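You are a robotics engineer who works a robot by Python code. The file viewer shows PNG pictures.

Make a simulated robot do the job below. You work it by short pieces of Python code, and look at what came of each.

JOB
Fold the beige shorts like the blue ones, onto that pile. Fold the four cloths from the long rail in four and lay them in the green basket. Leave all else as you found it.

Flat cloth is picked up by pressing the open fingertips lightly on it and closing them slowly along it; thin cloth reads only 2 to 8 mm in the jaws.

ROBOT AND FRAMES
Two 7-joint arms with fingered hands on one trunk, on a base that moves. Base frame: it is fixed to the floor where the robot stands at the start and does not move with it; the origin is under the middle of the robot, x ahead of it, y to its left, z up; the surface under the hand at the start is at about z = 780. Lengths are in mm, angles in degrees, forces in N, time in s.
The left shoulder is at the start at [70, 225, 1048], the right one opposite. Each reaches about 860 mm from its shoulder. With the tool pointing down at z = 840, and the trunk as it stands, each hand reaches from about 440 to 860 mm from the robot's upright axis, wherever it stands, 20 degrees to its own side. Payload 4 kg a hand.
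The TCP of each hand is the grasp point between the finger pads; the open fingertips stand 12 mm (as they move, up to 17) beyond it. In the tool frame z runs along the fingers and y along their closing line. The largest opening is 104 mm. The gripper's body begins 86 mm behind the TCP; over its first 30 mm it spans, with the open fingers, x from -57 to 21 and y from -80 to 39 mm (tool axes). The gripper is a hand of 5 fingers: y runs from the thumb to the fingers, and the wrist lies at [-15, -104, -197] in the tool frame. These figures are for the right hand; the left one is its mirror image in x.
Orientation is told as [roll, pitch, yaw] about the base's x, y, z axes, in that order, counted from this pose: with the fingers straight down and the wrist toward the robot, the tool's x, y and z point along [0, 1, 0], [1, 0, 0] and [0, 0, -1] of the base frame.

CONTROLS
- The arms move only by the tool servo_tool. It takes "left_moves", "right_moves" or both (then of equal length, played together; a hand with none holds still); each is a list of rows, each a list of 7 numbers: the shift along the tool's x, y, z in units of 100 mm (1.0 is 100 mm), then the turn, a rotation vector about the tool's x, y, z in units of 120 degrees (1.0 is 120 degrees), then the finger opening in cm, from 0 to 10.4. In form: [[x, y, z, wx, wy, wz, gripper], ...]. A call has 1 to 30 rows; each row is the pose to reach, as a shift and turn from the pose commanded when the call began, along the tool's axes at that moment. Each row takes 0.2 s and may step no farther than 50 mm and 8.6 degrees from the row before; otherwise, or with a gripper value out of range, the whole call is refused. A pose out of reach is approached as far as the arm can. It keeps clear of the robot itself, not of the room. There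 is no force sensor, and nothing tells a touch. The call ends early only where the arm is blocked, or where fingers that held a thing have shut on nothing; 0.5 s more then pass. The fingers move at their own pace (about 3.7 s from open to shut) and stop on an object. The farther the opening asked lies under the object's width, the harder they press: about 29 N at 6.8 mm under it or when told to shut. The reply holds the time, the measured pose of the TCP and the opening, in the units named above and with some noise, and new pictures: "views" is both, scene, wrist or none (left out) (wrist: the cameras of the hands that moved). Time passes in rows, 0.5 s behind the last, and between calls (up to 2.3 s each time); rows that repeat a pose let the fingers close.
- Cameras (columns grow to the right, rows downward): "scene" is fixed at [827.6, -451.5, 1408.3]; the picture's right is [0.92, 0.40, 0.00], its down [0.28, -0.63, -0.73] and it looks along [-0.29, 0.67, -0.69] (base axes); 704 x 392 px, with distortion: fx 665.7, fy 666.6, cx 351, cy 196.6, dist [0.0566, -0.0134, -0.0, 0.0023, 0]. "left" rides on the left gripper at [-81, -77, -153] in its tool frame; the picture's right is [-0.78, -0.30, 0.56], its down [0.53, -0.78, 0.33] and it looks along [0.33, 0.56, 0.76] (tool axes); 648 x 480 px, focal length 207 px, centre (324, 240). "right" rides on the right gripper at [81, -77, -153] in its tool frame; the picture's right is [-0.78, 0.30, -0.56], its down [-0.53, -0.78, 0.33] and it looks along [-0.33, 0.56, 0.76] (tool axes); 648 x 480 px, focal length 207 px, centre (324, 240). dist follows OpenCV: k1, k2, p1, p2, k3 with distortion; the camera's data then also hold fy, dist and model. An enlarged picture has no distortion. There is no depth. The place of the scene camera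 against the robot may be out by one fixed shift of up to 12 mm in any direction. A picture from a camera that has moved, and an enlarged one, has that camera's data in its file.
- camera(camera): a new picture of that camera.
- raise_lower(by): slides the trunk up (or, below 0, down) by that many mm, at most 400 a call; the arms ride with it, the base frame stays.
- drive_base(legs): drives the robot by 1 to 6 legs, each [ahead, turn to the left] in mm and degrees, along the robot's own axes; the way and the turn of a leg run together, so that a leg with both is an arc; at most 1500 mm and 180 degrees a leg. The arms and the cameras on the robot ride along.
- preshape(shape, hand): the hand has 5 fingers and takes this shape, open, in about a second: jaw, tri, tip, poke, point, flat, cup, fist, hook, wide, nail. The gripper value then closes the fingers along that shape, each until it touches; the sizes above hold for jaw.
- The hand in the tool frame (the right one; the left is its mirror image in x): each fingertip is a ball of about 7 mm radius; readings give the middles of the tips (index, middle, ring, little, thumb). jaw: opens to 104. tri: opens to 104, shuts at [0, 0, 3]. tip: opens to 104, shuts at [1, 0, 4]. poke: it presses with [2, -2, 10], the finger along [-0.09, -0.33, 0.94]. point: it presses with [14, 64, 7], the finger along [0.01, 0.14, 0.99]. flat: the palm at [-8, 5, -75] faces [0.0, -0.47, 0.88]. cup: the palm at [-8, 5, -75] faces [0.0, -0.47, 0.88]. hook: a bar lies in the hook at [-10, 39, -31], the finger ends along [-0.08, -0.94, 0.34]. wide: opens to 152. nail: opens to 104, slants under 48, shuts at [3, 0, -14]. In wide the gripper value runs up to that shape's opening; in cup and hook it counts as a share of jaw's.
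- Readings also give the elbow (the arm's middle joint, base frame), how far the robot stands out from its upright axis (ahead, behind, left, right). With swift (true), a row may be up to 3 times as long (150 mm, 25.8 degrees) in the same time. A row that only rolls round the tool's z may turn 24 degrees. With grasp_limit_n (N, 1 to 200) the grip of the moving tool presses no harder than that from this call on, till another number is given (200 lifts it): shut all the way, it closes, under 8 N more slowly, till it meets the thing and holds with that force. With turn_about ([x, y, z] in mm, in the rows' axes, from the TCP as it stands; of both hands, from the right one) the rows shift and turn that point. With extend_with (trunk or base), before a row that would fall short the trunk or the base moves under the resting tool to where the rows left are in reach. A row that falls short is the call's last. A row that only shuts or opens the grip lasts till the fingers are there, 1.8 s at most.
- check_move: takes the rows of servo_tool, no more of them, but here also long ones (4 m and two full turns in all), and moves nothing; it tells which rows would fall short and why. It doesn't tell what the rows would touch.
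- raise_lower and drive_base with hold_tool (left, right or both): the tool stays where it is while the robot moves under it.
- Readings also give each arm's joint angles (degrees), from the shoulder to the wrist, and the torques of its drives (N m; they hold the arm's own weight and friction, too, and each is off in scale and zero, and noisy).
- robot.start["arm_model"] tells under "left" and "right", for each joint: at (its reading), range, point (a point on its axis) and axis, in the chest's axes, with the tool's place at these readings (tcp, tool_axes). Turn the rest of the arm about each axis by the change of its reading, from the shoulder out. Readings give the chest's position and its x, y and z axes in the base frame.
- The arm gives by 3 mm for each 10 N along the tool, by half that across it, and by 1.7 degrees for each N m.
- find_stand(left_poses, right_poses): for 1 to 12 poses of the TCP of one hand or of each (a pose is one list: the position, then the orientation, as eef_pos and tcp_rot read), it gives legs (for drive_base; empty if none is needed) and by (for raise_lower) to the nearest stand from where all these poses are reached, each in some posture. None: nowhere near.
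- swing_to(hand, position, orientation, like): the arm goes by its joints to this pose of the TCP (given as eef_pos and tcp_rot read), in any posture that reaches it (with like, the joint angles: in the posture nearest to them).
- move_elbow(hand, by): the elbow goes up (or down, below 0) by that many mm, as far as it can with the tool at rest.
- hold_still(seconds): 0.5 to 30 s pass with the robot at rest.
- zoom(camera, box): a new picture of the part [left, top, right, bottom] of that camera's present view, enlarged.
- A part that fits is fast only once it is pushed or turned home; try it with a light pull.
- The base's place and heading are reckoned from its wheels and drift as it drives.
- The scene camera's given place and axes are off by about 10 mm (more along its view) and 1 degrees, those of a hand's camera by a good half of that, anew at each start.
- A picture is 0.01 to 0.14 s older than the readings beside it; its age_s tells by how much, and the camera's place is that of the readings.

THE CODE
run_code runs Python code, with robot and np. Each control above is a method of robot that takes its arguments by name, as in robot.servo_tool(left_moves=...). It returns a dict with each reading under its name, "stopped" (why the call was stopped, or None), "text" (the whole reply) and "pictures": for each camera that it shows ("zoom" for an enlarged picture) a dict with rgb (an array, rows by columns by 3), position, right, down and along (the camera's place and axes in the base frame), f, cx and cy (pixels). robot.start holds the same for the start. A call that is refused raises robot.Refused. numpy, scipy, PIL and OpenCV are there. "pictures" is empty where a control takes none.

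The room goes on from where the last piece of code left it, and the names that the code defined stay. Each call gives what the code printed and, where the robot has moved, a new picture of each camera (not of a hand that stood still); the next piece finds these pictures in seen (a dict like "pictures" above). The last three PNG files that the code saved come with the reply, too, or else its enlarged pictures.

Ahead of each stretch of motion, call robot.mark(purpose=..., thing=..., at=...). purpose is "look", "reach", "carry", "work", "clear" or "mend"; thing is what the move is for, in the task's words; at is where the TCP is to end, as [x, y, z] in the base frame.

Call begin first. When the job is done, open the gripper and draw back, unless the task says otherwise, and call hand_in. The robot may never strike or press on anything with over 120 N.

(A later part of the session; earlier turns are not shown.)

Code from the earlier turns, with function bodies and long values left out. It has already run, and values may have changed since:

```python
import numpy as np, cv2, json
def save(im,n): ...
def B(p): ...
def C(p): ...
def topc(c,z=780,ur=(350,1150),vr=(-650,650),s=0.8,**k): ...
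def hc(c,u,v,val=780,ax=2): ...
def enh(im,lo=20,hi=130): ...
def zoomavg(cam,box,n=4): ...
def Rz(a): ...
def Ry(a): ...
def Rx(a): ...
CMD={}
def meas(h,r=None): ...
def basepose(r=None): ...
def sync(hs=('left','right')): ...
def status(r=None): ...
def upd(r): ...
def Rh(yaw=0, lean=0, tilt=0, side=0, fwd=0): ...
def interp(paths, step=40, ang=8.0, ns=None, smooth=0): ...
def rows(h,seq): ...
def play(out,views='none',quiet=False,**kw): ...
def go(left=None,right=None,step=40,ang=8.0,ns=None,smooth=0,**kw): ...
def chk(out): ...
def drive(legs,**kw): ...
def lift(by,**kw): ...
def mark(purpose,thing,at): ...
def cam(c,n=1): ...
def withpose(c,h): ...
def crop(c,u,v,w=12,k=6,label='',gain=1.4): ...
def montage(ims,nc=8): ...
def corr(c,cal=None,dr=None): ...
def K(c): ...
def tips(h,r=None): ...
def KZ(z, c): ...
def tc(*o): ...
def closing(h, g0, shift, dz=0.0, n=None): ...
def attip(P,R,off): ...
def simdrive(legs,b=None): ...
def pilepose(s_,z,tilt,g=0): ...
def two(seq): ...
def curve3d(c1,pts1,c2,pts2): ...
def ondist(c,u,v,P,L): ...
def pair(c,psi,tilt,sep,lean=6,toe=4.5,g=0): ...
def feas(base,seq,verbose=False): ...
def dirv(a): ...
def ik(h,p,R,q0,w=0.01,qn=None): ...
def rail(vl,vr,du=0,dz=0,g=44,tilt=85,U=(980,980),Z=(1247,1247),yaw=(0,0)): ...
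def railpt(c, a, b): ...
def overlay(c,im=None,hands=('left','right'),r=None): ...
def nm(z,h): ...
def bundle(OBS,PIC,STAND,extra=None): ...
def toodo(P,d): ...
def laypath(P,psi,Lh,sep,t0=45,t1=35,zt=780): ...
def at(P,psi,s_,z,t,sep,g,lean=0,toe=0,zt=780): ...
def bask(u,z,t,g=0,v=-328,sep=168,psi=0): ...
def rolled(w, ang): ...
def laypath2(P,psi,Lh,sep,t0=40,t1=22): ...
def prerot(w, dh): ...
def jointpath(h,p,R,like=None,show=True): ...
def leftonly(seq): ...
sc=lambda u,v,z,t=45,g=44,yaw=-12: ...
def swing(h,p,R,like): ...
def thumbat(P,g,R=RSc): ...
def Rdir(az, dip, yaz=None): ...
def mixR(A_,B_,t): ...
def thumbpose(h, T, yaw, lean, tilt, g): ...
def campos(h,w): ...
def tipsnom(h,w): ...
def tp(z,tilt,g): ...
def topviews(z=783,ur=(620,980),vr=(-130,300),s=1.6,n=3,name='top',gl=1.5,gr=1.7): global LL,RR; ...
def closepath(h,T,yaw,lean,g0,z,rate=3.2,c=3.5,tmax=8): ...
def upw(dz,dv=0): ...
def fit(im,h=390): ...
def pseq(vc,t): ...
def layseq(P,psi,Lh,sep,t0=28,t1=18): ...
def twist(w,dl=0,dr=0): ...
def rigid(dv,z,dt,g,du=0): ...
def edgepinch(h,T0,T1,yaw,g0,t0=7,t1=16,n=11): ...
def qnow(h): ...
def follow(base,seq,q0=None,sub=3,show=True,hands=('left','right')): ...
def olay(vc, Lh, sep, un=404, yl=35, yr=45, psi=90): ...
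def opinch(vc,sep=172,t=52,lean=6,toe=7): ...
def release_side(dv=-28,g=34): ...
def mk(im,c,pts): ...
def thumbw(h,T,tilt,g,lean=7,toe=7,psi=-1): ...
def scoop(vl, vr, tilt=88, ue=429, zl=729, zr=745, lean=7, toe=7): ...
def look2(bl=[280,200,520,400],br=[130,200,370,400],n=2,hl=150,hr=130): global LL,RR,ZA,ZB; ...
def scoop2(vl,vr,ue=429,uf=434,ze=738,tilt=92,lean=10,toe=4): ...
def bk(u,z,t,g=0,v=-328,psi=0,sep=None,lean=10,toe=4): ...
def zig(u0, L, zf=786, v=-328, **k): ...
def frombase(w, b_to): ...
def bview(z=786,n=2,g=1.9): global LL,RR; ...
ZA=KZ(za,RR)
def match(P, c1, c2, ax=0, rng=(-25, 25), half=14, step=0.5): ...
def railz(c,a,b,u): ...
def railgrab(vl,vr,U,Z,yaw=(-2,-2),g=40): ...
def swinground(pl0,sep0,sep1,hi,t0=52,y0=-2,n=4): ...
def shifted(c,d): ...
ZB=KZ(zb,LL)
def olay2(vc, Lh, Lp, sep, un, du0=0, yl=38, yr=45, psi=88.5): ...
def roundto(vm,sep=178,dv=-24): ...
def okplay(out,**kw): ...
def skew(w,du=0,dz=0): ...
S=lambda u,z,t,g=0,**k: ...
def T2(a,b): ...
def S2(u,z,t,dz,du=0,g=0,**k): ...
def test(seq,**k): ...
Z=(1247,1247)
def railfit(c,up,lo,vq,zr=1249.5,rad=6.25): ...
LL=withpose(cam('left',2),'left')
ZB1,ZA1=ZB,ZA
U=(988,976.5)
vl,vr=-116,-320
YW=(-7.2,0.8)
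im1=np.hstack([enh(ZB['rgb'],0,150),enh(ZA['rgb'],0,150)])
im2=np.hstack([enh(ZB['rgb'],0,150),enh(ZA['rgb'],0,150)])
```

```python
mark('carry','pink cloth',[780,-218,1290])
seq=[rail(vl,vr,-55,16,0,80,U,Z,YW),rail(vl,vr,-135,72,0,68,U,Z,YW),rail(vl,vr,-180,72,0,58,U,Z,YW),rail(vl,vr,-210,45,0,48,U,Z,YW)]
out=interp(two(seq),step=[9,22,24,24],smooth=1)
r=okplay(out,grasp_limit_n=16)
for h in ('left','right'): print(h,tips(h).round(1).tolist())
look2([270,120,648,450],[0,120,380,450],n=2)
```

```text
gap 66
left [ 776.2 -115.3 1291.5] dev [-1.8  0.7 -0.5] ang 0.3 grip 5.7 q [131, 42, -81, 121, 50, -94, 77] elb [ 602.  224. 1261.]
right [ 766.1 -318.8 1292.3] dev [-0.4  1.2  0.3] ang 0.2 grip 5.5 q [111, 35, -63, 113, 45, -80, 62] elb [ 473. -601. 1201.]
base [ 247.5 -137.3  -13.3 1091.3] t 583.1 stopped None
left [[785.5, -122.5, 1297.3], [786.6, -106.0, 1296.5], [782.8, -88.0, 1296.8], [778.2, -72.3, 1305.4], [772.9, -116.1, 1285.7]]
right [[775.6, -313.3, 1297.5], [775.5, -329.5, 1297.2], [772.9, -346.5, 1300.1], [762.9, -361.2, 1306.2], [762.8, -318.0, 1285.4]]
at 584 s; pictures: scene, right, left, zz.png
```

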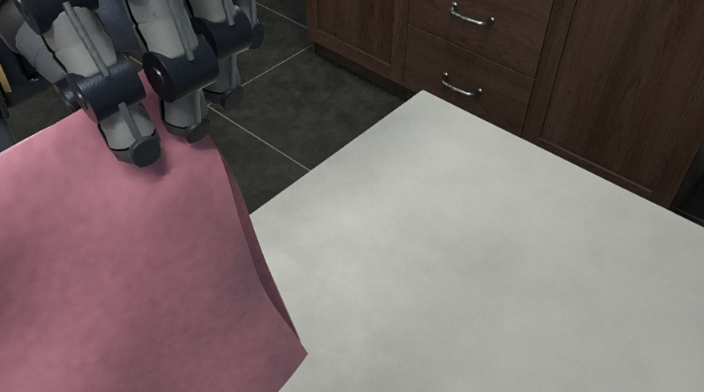

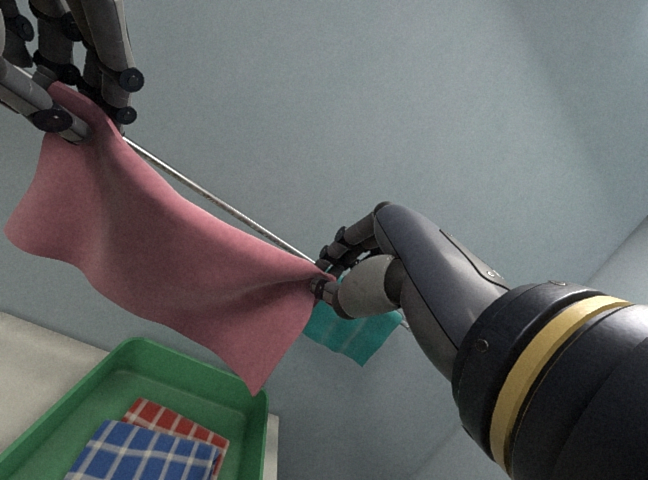

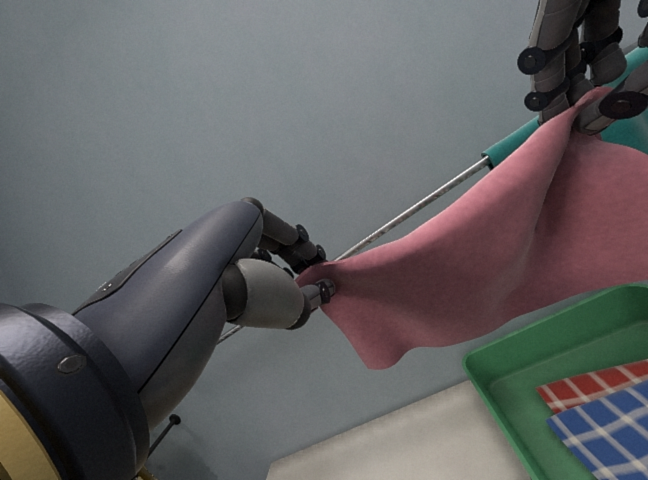

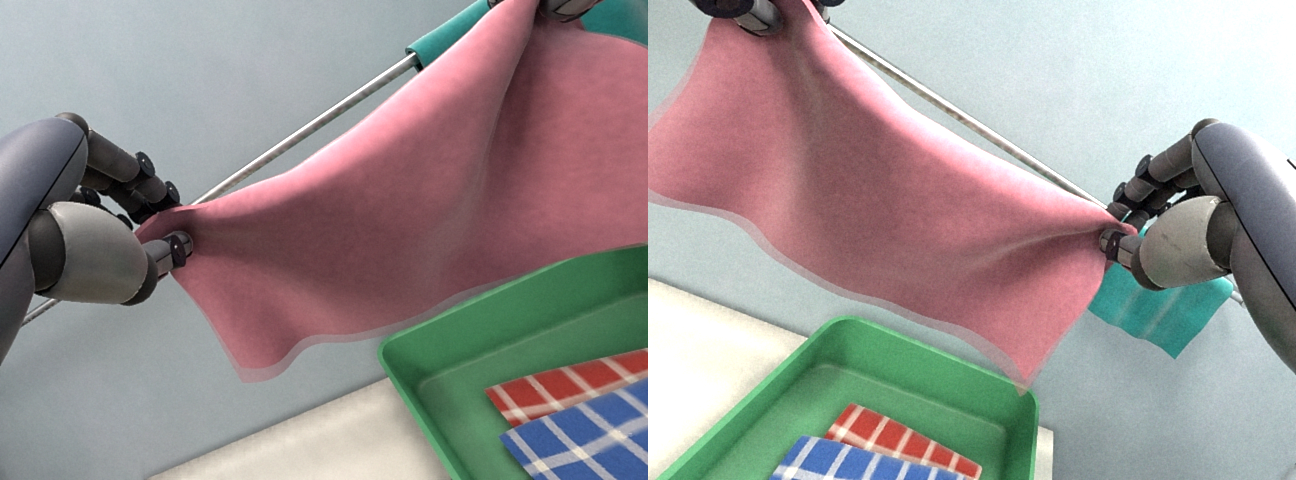

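```python
for legs in ([[-322,16]],[[-318,16.3]]):
    print(legs,simdrive(legs))
SC=withpose(cam('scene',2),None); save(enh(SC['rgb'],0,200),'sc')
```

```text
-72 -108 2.7
[[-322, 16]] None
-68 -109 3.0
[[-318, 16.3]] None
at 586 s; pictures: sc.png
```

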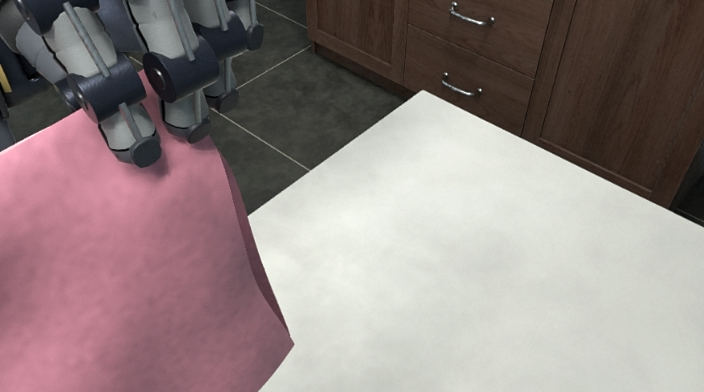

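```python
mark('carry','pink cloth',[450,60,1290])
r=drive([[-320,16.2]])
SC=withpose(cam('scene',2),None)
Sk=shifted(SC,[9,-4,0])
save(topc(Sk,780,(330,760),(-260,330),1.6,grid=50,gain=1.0),'top')
print({h:np.round(CMD[h][0]) for h in CMD})
```

```text
left [ 443.8   64.8 1291.5] dev [0. 0. 0.] ang 0.0 grip 4.4 q [131, 42, -81, 121, 50, -94, 77] elb [ 178.  339. 1262.]
right [ 491.6 -133.9 1291.9] dev [0. 0. 0.] ang 0.0 grip 5.4 q [111, 35, -63, 113, 45, -80, 62] elb [ 290. -487. 1201.]
base [ -61.5 -107.7    3.3 1091.3] t 588.3 stopped None
{'left': array([ 444.,   65., 1292.]), 'right': array([ 492., -134., 1292.])}
at 589 s; pictures: scene, right, left, top.png
```

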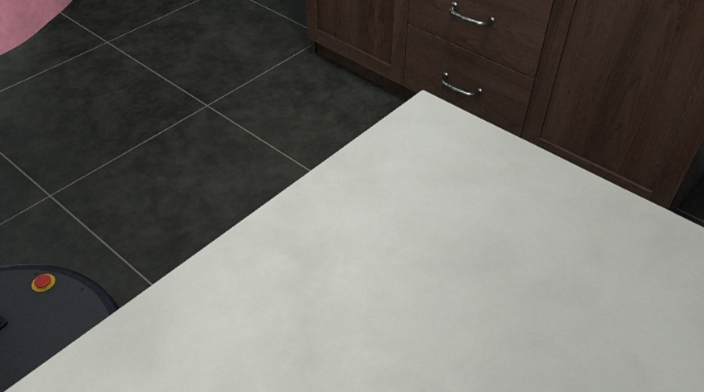

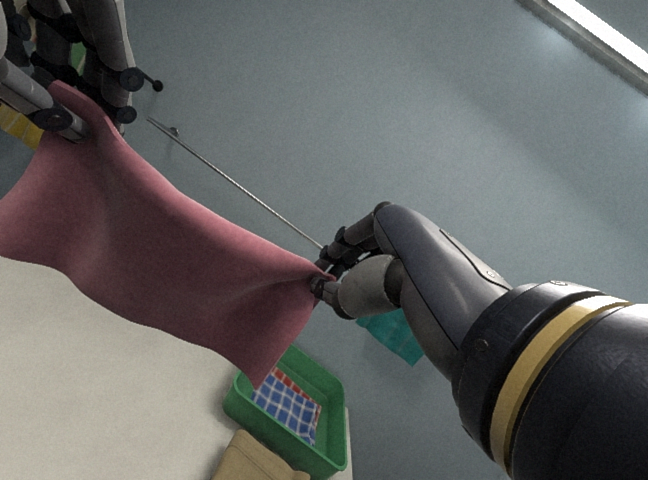

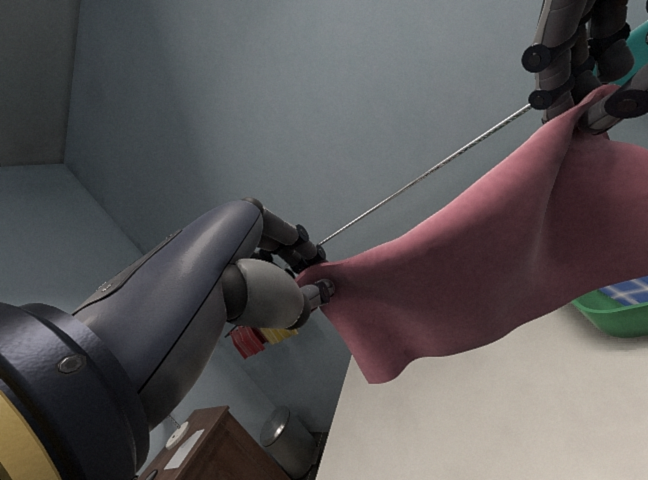

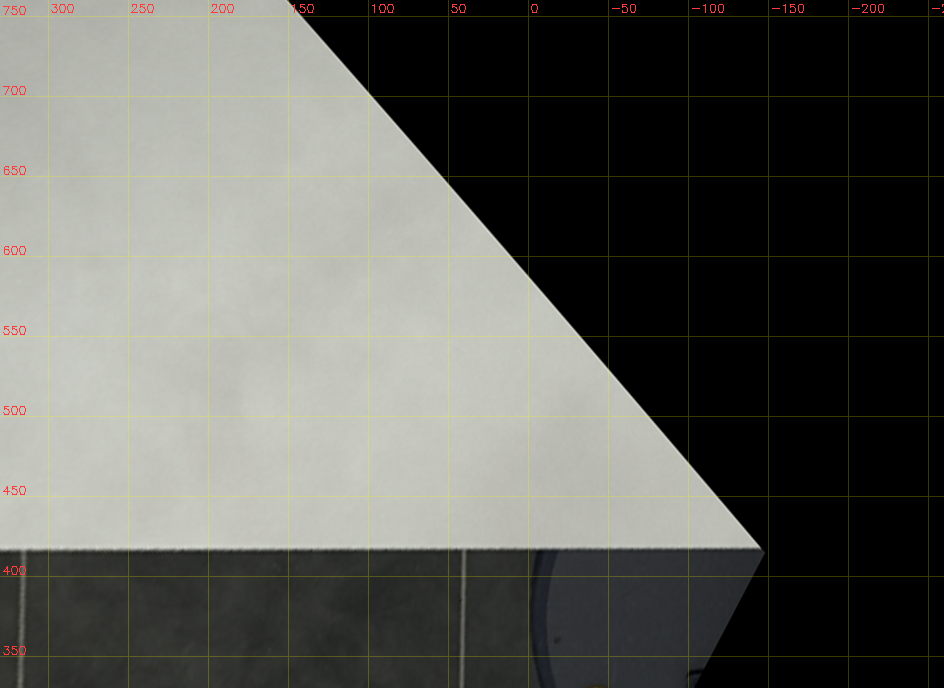

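```python
topviews(780,(330,760),(-260,500),0.85,2,gl=1.6,gr=1.6)
print(C(np.array(SC['position'])))
for h in ('left','right'):
    R=CMD[h][1]; print(h,np.round(R,2).tolist())
```

```text
[ 924.6 -183.2 1408.3]
left [[-0.17, 0.66, 0.73], [0.99, 0.11, 0.12], [-0.0, 0.74, -0.67]]
right [[-0.3, 0.64, 0.71], [0.95, 0.2, 0.22], [-0.0, 0.74, -0.67]]
at 591 s; pictures: top.png
```

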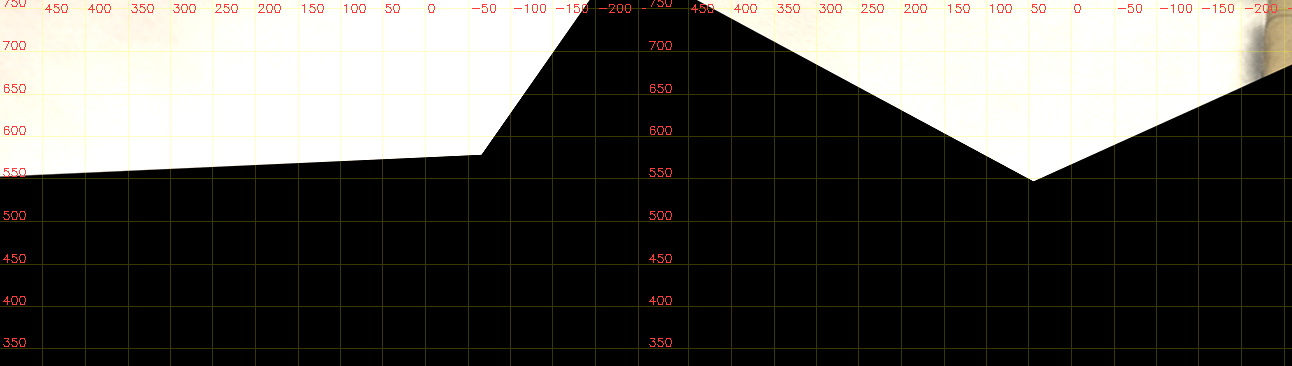

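```python
b=basepose()
def swing2(hi,n=5,bulge=25):
    o=[]; pl0,Rl0,_=CMD['left']; pr0,Rr0,_=CMD['right']; d0=pr0-pl0; d1=hi[1][0]-hi[0][0]
    a0=np.degrees(np.arctan2(d0[1],d0[0])); a1=np.degrees(np.arctan2(d1[1],d1[0])); s0=np.linalg.norm(d0); s1=np.linalg.norm(d1)
    for k in range(1,n):
        a=k/n; pl=pl0*(1-a)+hi[0][0]*a+[bulge*np.sin(np.pi*a),0,0]
        o.append(((pl,mixR(Rl0,hi[0][1],a),0),(pl+dirv(a0*(1-a)+a1*a)*(s0*(1-a)+s1*a),mixR(Rr0,hi[1][1],a),0)))
    return o+[hi]
def olay3(vc,Lh,Lp,sep,un,yl,yr,psi=90,t0=28):
    h=Lh/2; o=[]
    for s_,z,t in [(h+14,Lp+16,t0),(h+6,Lp-3,t0),(h-28,Lp-16,t0),(-4,0.53*Lh,t0-2),(-h+29,44,t0-6),(-h+12,21,t0-10)]:
        pl=np.array([un,vc+s_,780+z]); pr=pl+dirv(psi-90)*sep
        o.append(((pl,Rz(yl)@Ry(-t)@Rh(0,0),0),(pr,Rz(yr)@Ry(-t)@Rh(0,0),0)))
    return o
for yl,yr in [(55,65),(68,75)]:
    lay=olay3(40,137,122,204,416,yl,yr); seq=swing2(lay[0])+lay[1:]
    print(yl,yr,'gap',min(np.linalg.norm(campos('left',a)-campos('right',b_)) for a,b_ in seq).round())
    follow(b,seq)
```

```text
55 65 gap 69.0
l [453, 76, 1217] e0 m19/j4 [144, 38, -107, 125, 54, -92, 98] elb [149, 318, 1308]
l [456, 88, 1142] e0 m17/j4 [146, 30, -121, 127, 57, -93, 116] elb [160, 281, 1330]
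l [451, 99, 1067] e0 m17/j4 [142, 22, -128, 127, 62, -96, 130] elb [191, 243, 1329]
l [436, 111, 993] e0 m14/j3 [134, 16, -133, 126, 67, -99, 143] elb [229, 213, 1306]
l [416, 122, 918] e0 m13/j3 [123, 14, -134, 124, 70, -102, 154] elb [269, 202, 1258]
l [416, 114, 899] e0 m12/j6 [120, 12, -134, 122, 69, -103, 156] elb [281, 193, 1242]
l [416, 80, 886] e0 m13/j6 [118, 5, -134, 118, 73, -102, 159] elb [291, 152, 1236]
l [416, 36, 853] e0 m12/j7 [112, -1, -132, 112, 75, -103, 160] elb [306, 117, 1204]
l [416, 0, 824] e0 m13/j6 [107, -4, -129, 106, 74, -102, 159] elb [315, 101, 1174]
l [416, -16, 801] e0 m14/j6 [103, -4, -127, 103, 73, -101, 158] elb [320, 103, 1151]
r [551, -103, 1217] e0 m37/j4 [101, 35, -67, 107, 43, -63, 55] elb [306, -484, 1152]
r [599, -59, 1142] e0 m49/j4 [94, 30, -72, 95, 47, -47, 45] elb [324, -459, 1119]
r [627, -4, 1067] e0 m45/j2 [90, 22, -77, 82, 58, -35, 29] elb [340, -416, 1097]
r [633, 57, 993] e0 m34/j2 [85, 11, -79, 66, 78, -29, 2] elb [350, -356, 1068]
r [620, 122, 918] e0 m21/j2 [82, -2, -82, 47, 105, -29, -30] elb [345, -280, 1046]
r [620, 114, 899] e0 m23/j2 [82, 0, -88, 47, 114, -25, -34] elb [346, -288, 1048]
r [620, 80, 886] e0 m29/j2 [81, 6, -89, 54, 115, -24, -35] elb [348, -322, 1041]
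r [620, 36, 853] e0 m34/j2 [78, 11, -89, 57, 115, -25, -39] elb [344, -356, 1025]
r [620, 0, 824] e0 m36/j4 [77, 14, -90, 58, 115, -27, -40] elb [341, -373, 1019]
r [620, -16, 801] e0 m34/j4 [77, 14, -91, 56, 115, -30, -40] elb [340, -373, 1017]
68 75 gap 66.0
l [453, 76, 1217] e0 m20/j4 [146, 36, -109, 124, 55, -93, 101] elb [148, 308, 1317]
l [456, 88, 1142] e0 m20/j6 [147, 25, -123, 124, 62, -95, 120] elb [161, 256, 1343]
l [451, 99, 1067] e0 m17/j3 [143, 16, -130, 123, 70, -98, 135] elb [194, 208, 1341]
l [436, 111, 993] e0 m13/j3 [135, 10, -134, 120, 78, -100, 148] elb [234, 177, 1313]
l [416, 122, 918] e0 m11/j3 [124, 8, -136, 115, 83, -102, 158] elb [274, 167, 1264]
l [416, 114, 899] e0 m11/j3 [121, 6, -136, 113, 83, -103, 160] elb [284, 159, 1248]
l [416, 80, 886] e0 m11/j7 [119, 0, -135, 109, 86, -103, 161] elb [292, 124, 1237]
l [416, 36, 853] e0 m9/j7 [112, -5, -133, 102, 87, -103, 163] elb [305, 93, 1203]
l [416, 0, 824] e0 m10/j7 [107, -8, -130, 97, 86, -103, 162] elb [313, 79, 1174]
l [416, -16, 801] e0 m10/j7 [103, -7, -128, 94, 84, -102, 162] elb [318, 81, 1151]
r [551, -103, 1217] e0 m38/j4 [100, 35, -67, 106, 45, -60, 53] elb [305, -488, 1150]
r [599, -59, 1142] e0 m50/j4 [94, 31, -72, 94, 53, -43, 38] elb [322, -464, 1118]
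r [627, -4, 1067] e0 m45/j2 [89, 22, -75, 78, 72, -32, 12] elb [340, -417, 1093]
r [633, 57, 993] e0 m32/j2 [81, 9, -70, 59, 93, -35, -24] elb [349, -343, 1049]
r [620, 122, 918] e0 m9/j4 [83, -7, -82, 31, 131, -40, -60] elb [340, -248, 1055]
r [620, 114, 899] e0 m10/j4 [82, -6, -85, 32, 135, -39, -63] elb [341, -256, 1048]
r [620, 80, 886] e0 m18/j4 [81, 1, -86, 40, 134, -37, -62] elb [346, -296, 1039]
r [620, 36, 853] e0 m23/j4 [78, 7, -87, 45, 134, -37, -64] elb [345, -331, 1025]
r [620, 0, 824] e0 m24/j4 [77, 10, -89, 46, 133, -39, -64] elb [343, -349, 1020]
r [620, -16, 801] e0 m23/j4 [77, 10, -91, 45, 132, -41, -63] elb [343, -349, 1019]
at 591 s; pictures: none, as the robot has not moved
```

```python
lay=olay3(45,137,122,204,418,52,62); seq=swing2(lay[0])
mark('carry','pink cloth',[520,127,918])
out=interp(two(seq),step=38,ang=7,smooth=1); print(len(out['left']))
r=okplay(out)
if r is not None:
    topviews(780,(330,760),(-130,330),1.4,2,gl=1.1,gr=1.1)
    SC=withpose(cam('scene',2),None)
```

```text
15
gap 64
left [417.  127.8 918.1] dev [-1.   0.3  0.1] ang 0.3 grip 4.3 q [114, 23, -126, 126, 59, -112, 147] elb [ 276.  253. 1210.]
right [620.8 127.1 918.3] dev [-1.2 -0.4  0.3] ang 0.2 grip 5.3 q [79, -2, -78, 49, 92, -29, -20] elb [ 344. -278. 1035.]
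base [ -61.5 -107.7    3.3 1092. ] t 594.8 stopped None
at 596 s; pictures: scene, right, left, top.png
```

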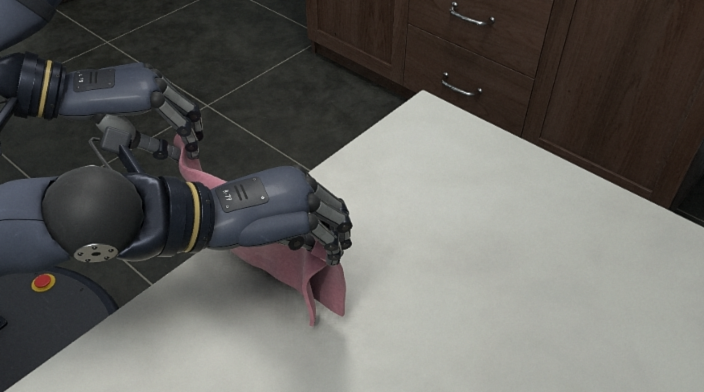

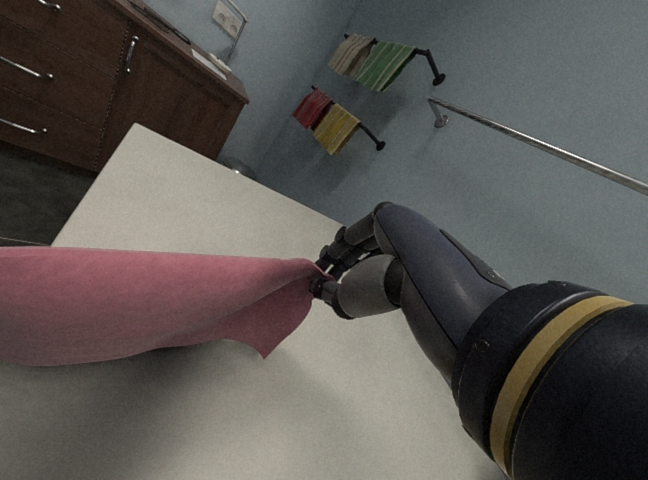

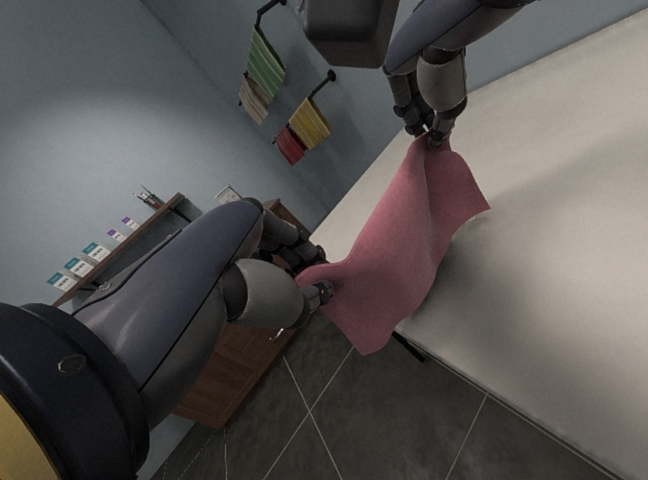

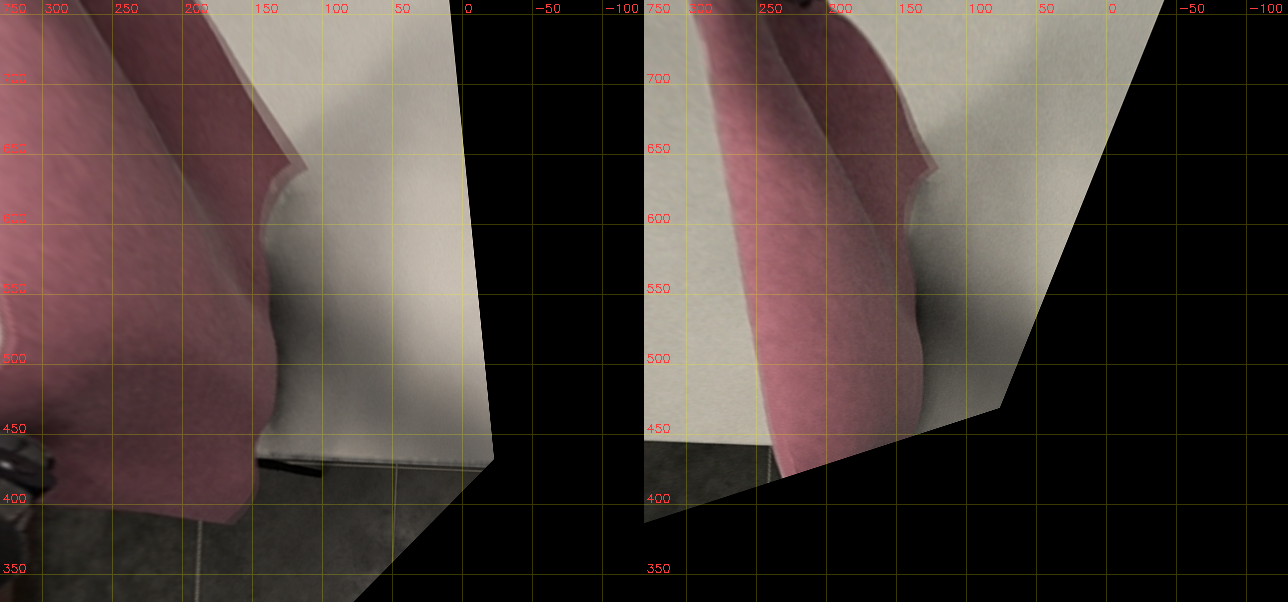

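```python
look2([310,120,540,370],[100,230,340,400],n=1)
SC=withpose(cam('scene',1),None); zs=zoomavg('scene',[200,200,400,340],2); save(enh(zs['rgb'],0,220),'sc')
```

```text
at 596 s; pictures: zz.png, sc.png
```

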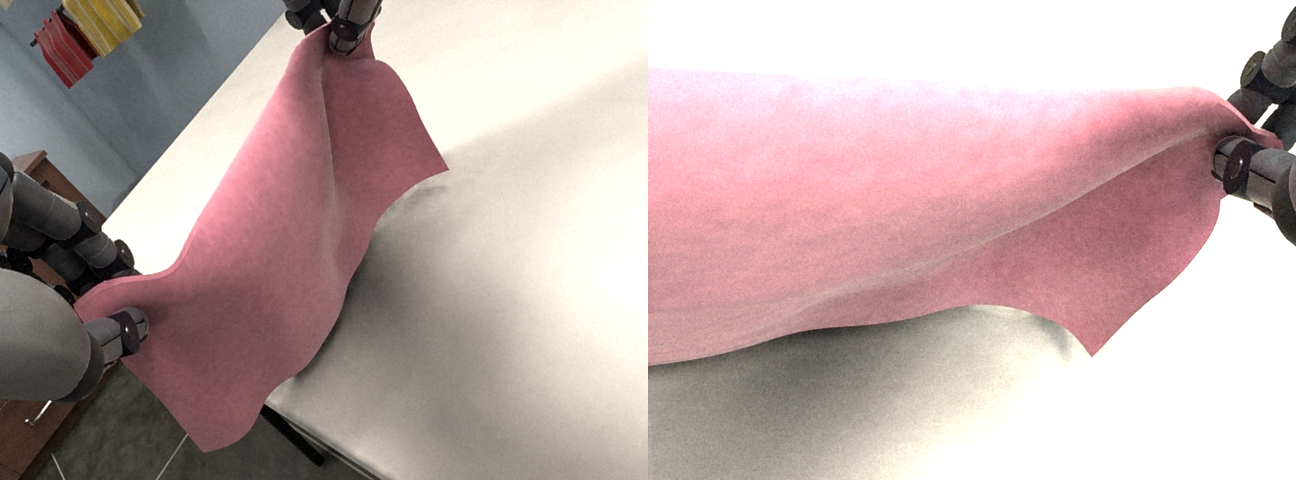

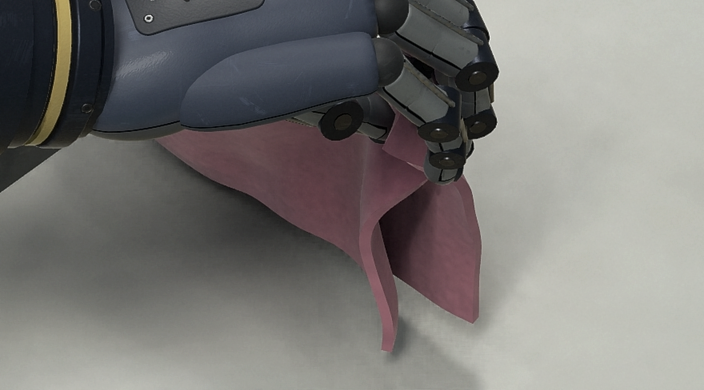

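```python
print(T2((448,171),(1092,356)))
def layw(u,v,z,t,yl=52,yr=62,sep=204,psi=87.8,g=0):
    pl=np.array([u,v,780+z],float); pr=pl+dirv(psi-90)*sep
    return ((pl,Rz(yl)@Ry(-t)@Rh(0,0),g),(pr,Rz(yr)@Ry(-t)@Rh(0,0),g))
seq=[layw(421,102,133,30),layw(422,67,122,30),layw(421,28,100,28)]
out=interp(two(seq),step=[13,18,23],smooth=1); print(len(out['left']))
mark('carry','pink cloth',[520,-48,801])
r=okplay(out)
look2([310,120,540,370],[60,200,340,420],n=1)
```

```text
([633.0, 110.0, 786.0], [0.4, 0.4])
8
gap 111
left [420.4  29.2 880.2] dev [-0.6  1.2  0.2] ang 0.2 grip 4.3 q [110, 3, -125, 113, 69, -111, 155] elb [ 311.  139. 1193.]
right [624.1  21.3 880.2] dev [-0.8  1.1  0.2] ang 0.3 grip 5.3 q [74, 15, -77, 64, 95, -28, -26] elb [ 338. -376. 1006.]
base [ -61.5 -107.7    3.3 1090.8] t 598.6 stopped None
at 599 s; pictures: scene, right, left, zz.png
```

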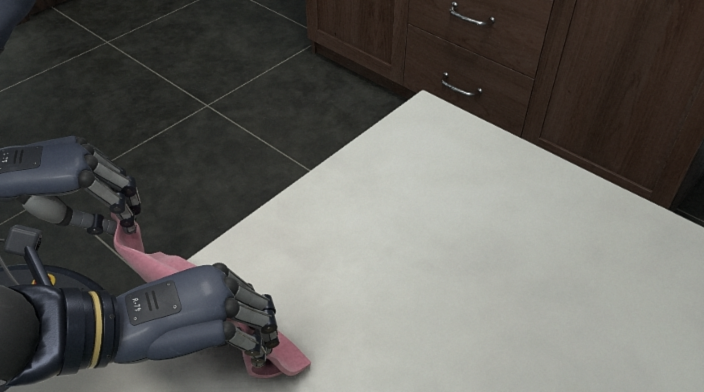

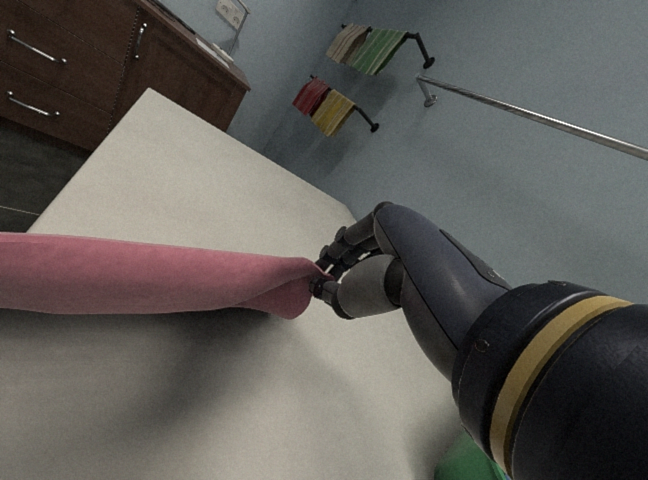

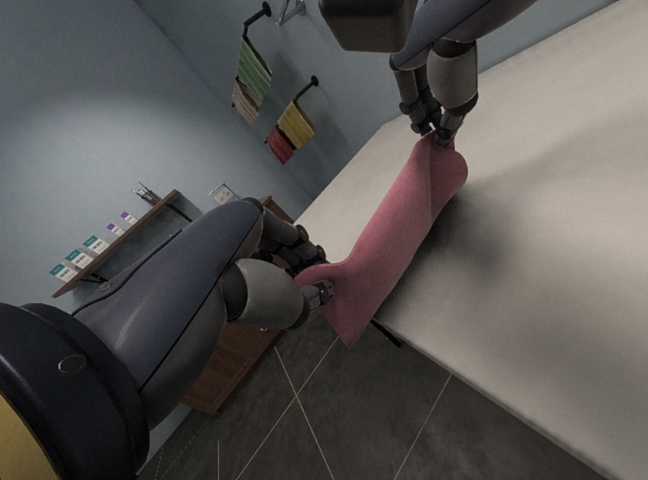

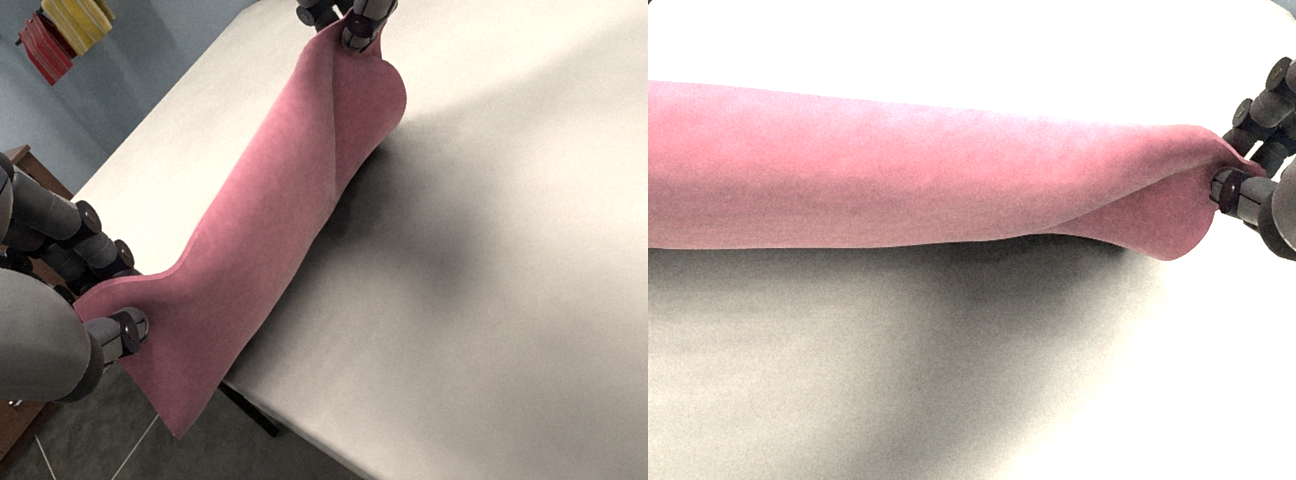

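```python
zs=zoomavg('scene',[200,300,360,392],2); save(enh(zs['rgb'],0,220),'sc')
zs=zoomavg('scene',[90,200,250,290],2); save(enh(zs['rgb'],0,220),'sc2')
```

```text
at 599 s; pictures: sc.png, sc2.png
```

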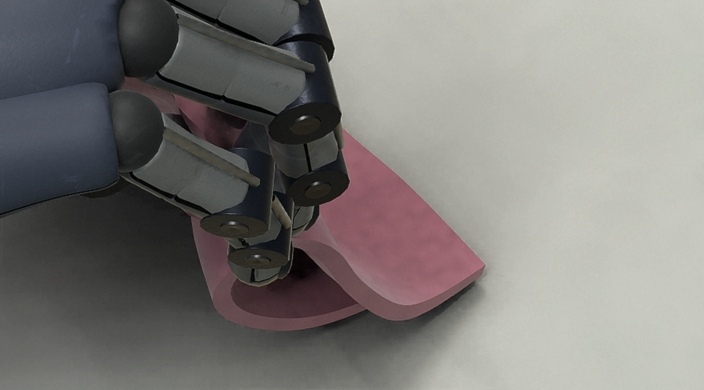

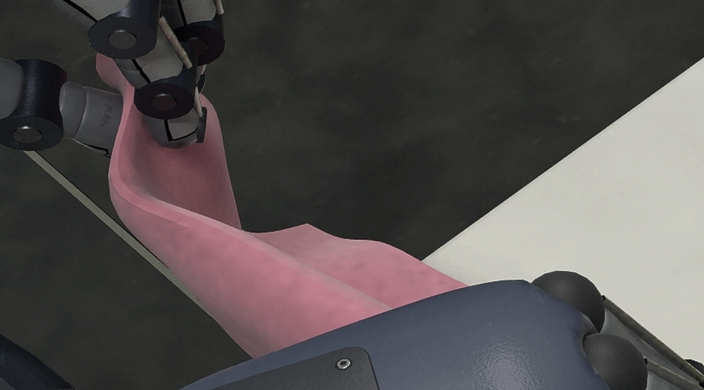

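```python
seq=[layw(420,-6,70,25),layw(419,-32,42,19),layw(418,-47,22,14)]
out=interp(two(seq),step=[23,20,13],smooth=1); print(len(out['left']))
r=okplay(out)
topviews(786,(330,700),(-130,200),1.9,2,gl=1.2,gr=1.2)
SC=withpose(cam('scene',2),None)
look2([290,100,520,400],[0,170,340,400],n=1)
```

```text
6
gap 110
left [417.7 -46.8 802. ] dev [-0.3  0.2  0. ] ang 0.2 grip 4.3 q [97, -1, -119, 101, 67, -106, 152] elb [ 326.  114. 1121.]
right [621.7 -55.1 802.4] dev [-0.1 -0.3  0.4] ang 0.3 grip 5.3 q [72, 18, -80, 61, 96, -38, -30] elb [ 331. -397.  997.]
base [ -61.5 -107.7    3.3 1091.3] t 600.2 stopped None
at 600 s; pictures: scene, right, left, top.png, zz.png
```

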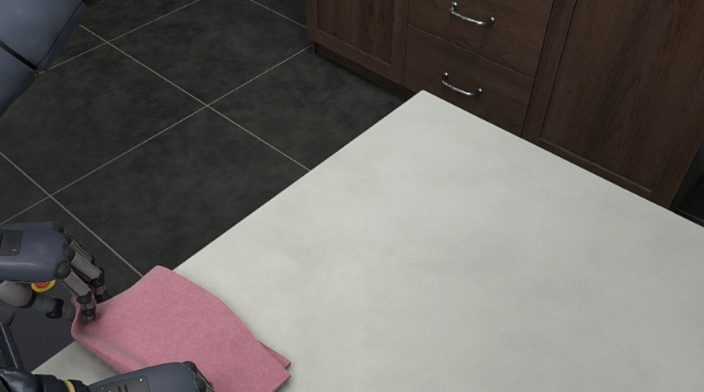

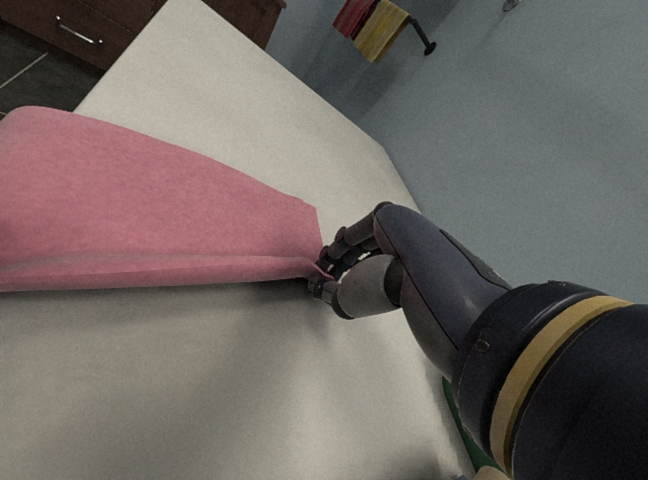

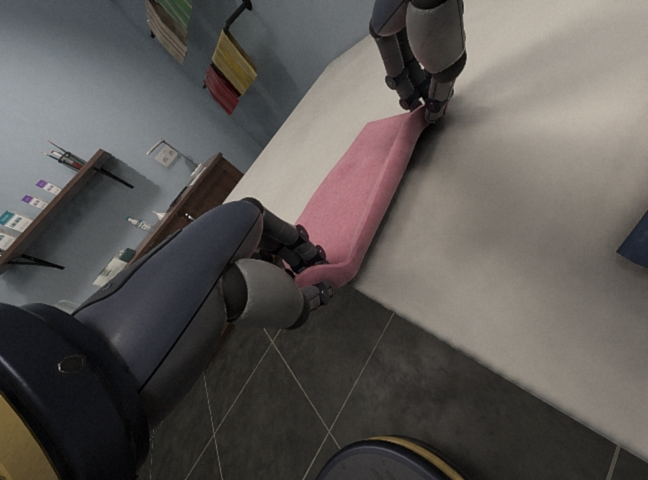

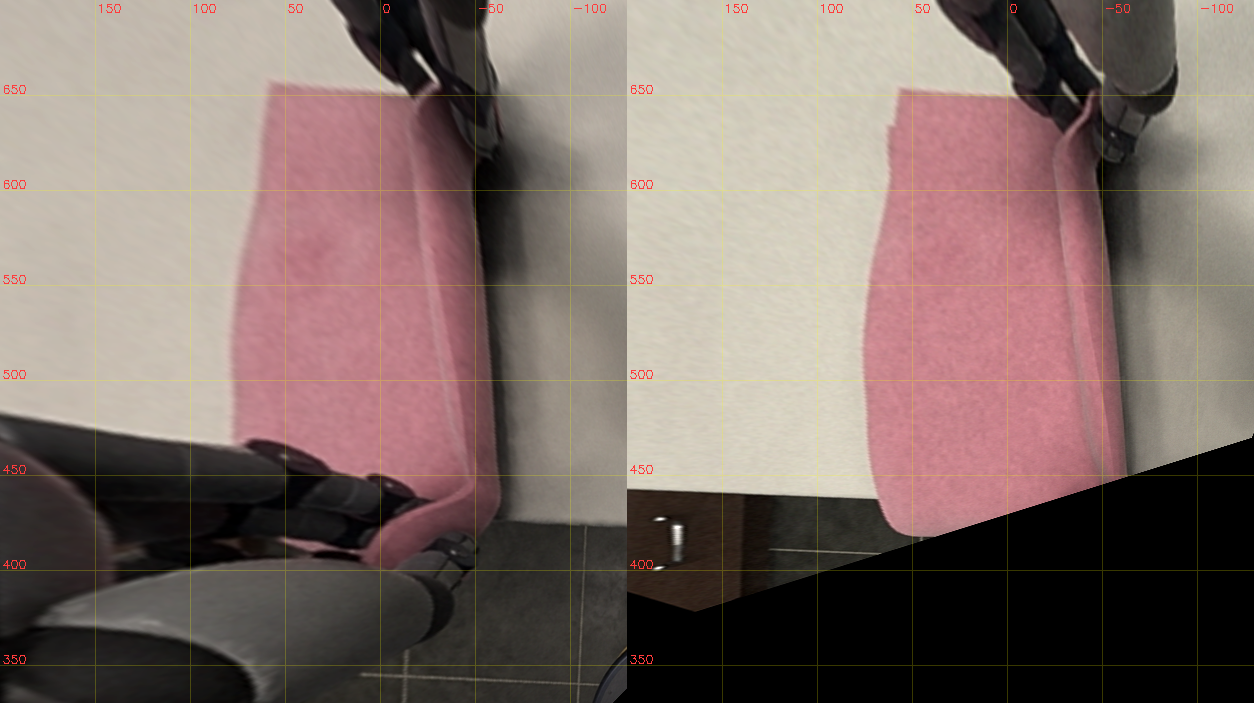

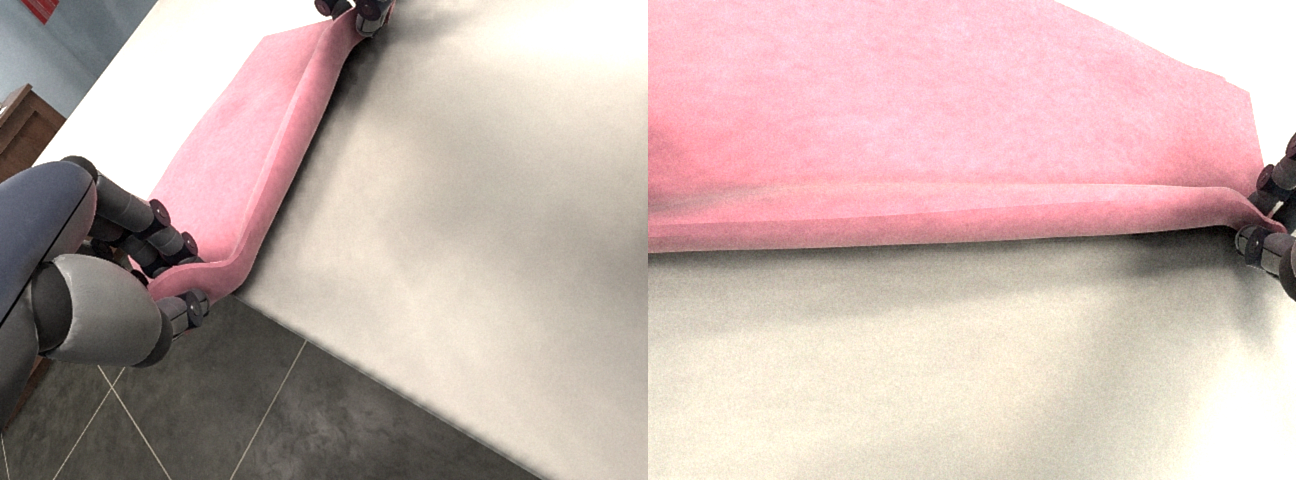

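```python
def H(u,v,z,yaw,tilt,g,lean=0): return (np.array([u,v,z],float),Rz(yaw)@Ry(-tilt)@Rh(0,lean),g)
rel=release_side(-20,34)
rel[1]=tuple((p+[0,0,1.5],R,g) for p,R,g in rel[1]); rel[2]=tuple((p+[0,4,-6],R,g) for p,R,g in rel[2])
seq=rel+[(H(388,-45,835,30,36,56),H(560,-125,880,58,16,46)),(H(374,-8,812,8,58,62),H(515,-150,890,54,18,46)),(H(372,6,790,-2,72,64),H(490,-165,890,52,20,46))]
for w in seq: print([np.round(x[0]).tolist() for x in w], round(np.linalg.norm(campos('left',w[0])-campos('right',w[1]))), campos('left',w[0]).round(), campos('right',w[1]).round())
follow(basepose(),seq)
print(hc(K(LL),617,250,790) if True else '')
```

```text
[[409.0, -58.0, 801.0], [615.0, -67.0, 801.0]] 110 [ 404. -196.  931.] [ 491. -128.  931.]
[[409.0, -78.0, 802.0], [615.0, -87.0, 802.0]] 110 [ 404. -216.  931.] [ 491. -148.  931.]
[[405.0, -82.0, 836.0], [611.0, -91.0, 836.0]] 110 [ 400. -220.  966.] [ 487. -152.  966.]
[[388.0, -45.0, 835.0], [560.0, -125.0, 880.0]] 162 [ 297. -191.  914.] [ 430. -181. 1006.]
[[374.0, -8.0, 812.0], [515.0, -150.0, 890.0]] 261 [ 216. -112.  828.] [ 379. -200. 1012.]
[[372.0, 6.0, 790.0], [490.0, -165.0, 890.0]] 320 [200. -69. 764.] [ 349. -213. 1007.]
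l [409, -58, 801] e0 m15/j6 [102, -6, -124, 100, 74, -100, 155] elb [319, 86, 1149]
l [409, -78, 802] e0 m14/j2 [102, -9, -123, 97, 75, -100, 155] elb [317, 68, 1145]
l [405, -82, 836] e0 m13/j2 [108, -10, -122, 99, 81, -99, 154] elb [308, 63, 1182]
l [388, -45, 835] e0 m2/j6 [104, -12, -131, 118, 55, -113, 161] elb [313, 56, 1157]
l [374, -8, 812] e72 m1/j6 [105, -14, -146, 128, 36, -114, 166] elb [311, 49, 1159]
l [372, 6, 790] e0 m30/j6 [26, 39, -92, 113, -86, -85, 108] elb [100, 319, 849]
r [615, -67, 801] e0 m42/j4 [72, 21, -80, 64, 95, -38, -28] elb [327, -411, 997]
r [615, -87, 802] e0 m43/j4 [71, 24, -79, 65, 96, -39, -30] elb [322, -426, 996]
r [611, -91, 836] e0 m47/j4 [75, 26, -79, 69, 96, -41, -26] elb [323, -437, 1014]
r [560, -125, 880] e0 m53/j4 [77, 39, -81, 91, 85, -39, -6] elb [295, -505, 1036]
r [515, -150, 890] e0 m38/j4 [76, 48, -80, 106, 72, -37, 10] elb [262, -548, 1038]
r [490, -165, 890] e0 m30/j4 [73, 54, -79, 114, 65, -36, 18] elb [239, -570, 1034]
[ 492.6 -187.5  790. ]
at 600 s; pictures: none, as the robot has not moved
```

```python
seq=rel+[(H(422,0,866,24,26,50),H(570,-118,867,36,24,52)),(H(430,115,868,-6,35,50),H(462,-88,857,12,42,60)),(H(430,190,865,-30,40,50),H(394,-25,826,2,58,64)),(H(430,205,862,-35,40,50),H(373,2,793,-2,72,64))]
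for w in seq: print([np.round(x[0]).tolist() for x in w], round(np.linalg.norm(campos('left',w[0])-campos('right',w[1]))), campos('left',w[0]).round(), campos('right',w[1]).round())
follow(basepose(),seq)
out=test(seq,step=[10,9,20,34,34,30,20],ns=[7,1,1,1,1,1,1],smooth=0)
```

```text
[[409.0, -58.0, 801.0], [615.0, -67.0, 801.0]] 110 [ 404. -196.  931.] [ 491. -128.  931.]
[[409.0, -78.0, 802.0], [615.0, -87.0, 802.0]] 110 [ 404. -216.  931.] [ 491. -148.  931.]
[[405.0, -82.0, 836.0], [611.0, -91.0, 836.0]] 110 [ 400. -220.  966.] [ 487. -152.  966.]
[[422.0, 0.0, 866.0], [570.0, -118.0, 867.0]] 85 [ 330. -129.  970.] [ 415. -130.  975.]
[[430.0, 115.0, 868.0], [462.0, -88.0, 857.0]] 98 [272.  50. 949.] [289. -42. 919.]
[[430.0, 190.0, 865.0], [394.0, -25.0, 826.0]] 177 [253. 199. 933.] [221.  50. 842.]
[[430.0, 205.0, 862.0], [373.0, 2.0, 793.0]] 220 [255. 229. 930.] [207.  89. 767.]
l [409, -58, 801] e0 m15/j6 [102, -6, -124, 100, 74, -100, 155] elb [319, 86, 1149]
l [409, -78, 802] e0 m14/j2 [102, -9, -123, 97, 75, -100, 155] elb [317, 68, 1145]
l [405, -82, 836] e0 m13/j2 [108, -10, -122, 99, 81, -99, 154] elb [308, 63, 1182]
l [422, 0, 866] e0 m17/j6 [113, 7, -130, 126, 47, -98, 146] elb [302, 165, 1206]
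l [430, 115, 868] e0 m6/j4 [88, 66, -118, 138, -12, -63, 102] elb [130, 423, 1077]
l [430, 190, 865] e0 m15/j7 [63, 86, -91, 121, -82, -10, 157] elb [13, 451, 1073]
l [430, 205, 862] e17 m1/j7 [116, 85, -146, 119, -96, -14, 171] elb [22, 450, 1095]
r [615, -67, 801] e0 m42/j4 [72, 21, -80, 64, 95, -38, -28] elb [327, -411, 997]
r [615, -87, 802] e0 m43/j4 [71, 24, -79, 65, 96, -39, -30] elb [322, -426, 996]
r [611, -91, 836] e0 m47/j4 [75, 26, -79, 69, 96, -41, -26] elb [323, -437, 1014]
r [570, -118, 867] e0 m42/j4 [61, 37, -67, 102, 36, -45, 37] elb [276, -496, 964]
r [462, -88, 857] e0 m21/j4 [35, 25, -67, 123, -28, -76, 67] elb [210, -439, 844]
r [394, -25, 826] e0 m29/j6 [24, 9, -80, 109, -69, -86, 78] elb [157, -354, 791]
r [373, 2, 793] e0 m25/j2 [17, 2, -82, 89, -92, -87, 91] elb [118, -313, 776]
27 gap 69
every row is in reach
left fingertips at the last pose, as now bent (base frame): [[473.0, 56.0, 866.0], [486.0, 67.0, 865.0], [494.0, 83.0, 865.0], [503.0, 96.0, 876.0], [470.0, 71.0, 857.0]]
right fingertips at the last pose, as now bent (base frame): [[364.0, -106.0, 801.0], [357.0, -122.0, 801.0], [349.0, -137.0, 804.0], [333.0, -146.0, 804.0], [356.0, -107.0, 785.0]]
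at 600 s; pictures: scene
```

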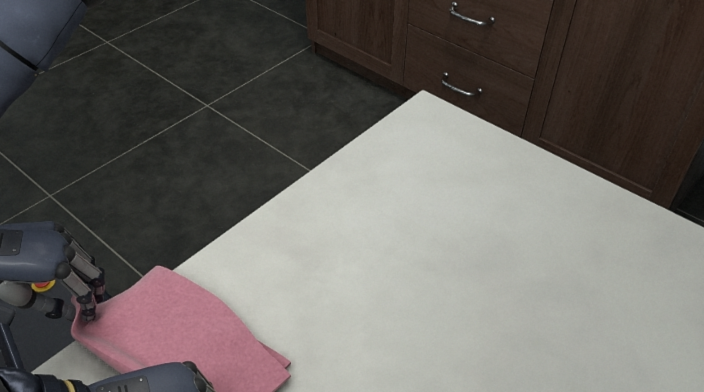

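```python
def vis(h,w,P):
    s=1 if h=='left' else -1
    q=w[1].T@(np.array(P,float)-campos(h,w)); r_=np.array([-0.78,-0.30*s,0.56*s]); d_=np.array([0.53*s,-0.78,0.33]); a_=np.array([0.33*s,0.56,0.76])
    return (round(324+207*(q@r_)/(q@a_)),round(240+207*(q@d_)/(q@a_)))
for yaw in (-22,-30):
    w=H(465,185,850,yaw,38,50); print(yaw,[vis('left',w,P) for P in [(400,5,765),(395,75,750),(400,-65,775),(360,2,750),(430,5,760)]])
seq=rel+[(H(450,-5,862,26,22,50),H(580,-120,867,38,24,52)),(H(478,105,860,0,30,50),H(470,-92,857,12,42,60)),(H(474,170,854,-20,36,50),H(394,-25,826,2,58,64)),(H(465,185,850,-28,38,50),H(373,2,793,-2,72,64))]
print([round(np.linalg.norm(campos('left',w[0])-campos('right',w[1]))) for w in seq])
follow(basepose(),seq,hands=('left',))
out=test(seq,step=[10,9,20,34,34,30,20],ns=[7,1,1,1,1,1,1],smooth=0)
```

```text
-22 [(601, 229), (547, 309), (666, 157), (719, 255), (552, 229)]
-30 [(563, 220), (530, 291), (601, 160), (653, 233), (522, 223)]
[110, 110, 110, 56, 87, 156, 202]
l [409, -58, 801] e0 m15/j6 [102, -6, -124, 100, 74, -100, 155] elb [319, 86, 1149]
l [409, -78, 802] e0 m14/j2 [102, -9, -123, 97, 75, -100, 155] elb [317, 68, 1145]
l [405, -82, 836] e0 m13/j2 [108, -10, -122, 99, 81, -99, 154] elb [308, 63, 1182]
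l [450, -5, 862] e0 m21/j3 [110, 10, -126, 119, 48, -94, 139] elb [304, 182, 1192]
l [478, 105, 860] e0 m15/j4 [93, 54, -118, 129, 2, -67, 104] elb [187, 390, 1094]
l [474, 170, 854] e0 m23/j4 [87, 75, -114, 121, -25, -24, 108] elb [78, 441, 1078]
l [465, 185, 850] e0 m28/j4 [73, 80, -100, 116, -58, -11, 136] elb [51, 446, 1065]
27 gap 37
every row is in reach
left fingertips at the last pose, as now bent (base frame): [[502.0, 27.0, 854.0], [513.0, 39.0, 853.0], [519.0, 56.0, 853.0], [527.0, 70.0, 864.0], [497.0, 41.0, 845.0]]
right fingertips at the last pose, as now bent (base frame): [[364.0, -106.0, 801.0], [357.0, -122.0, 801.0], [349.0, -137.0, 804.0], [333.0, -146.0, 804.0], [356.0, -107.0, 785.0]]
at 600 s; pictures: scene
```

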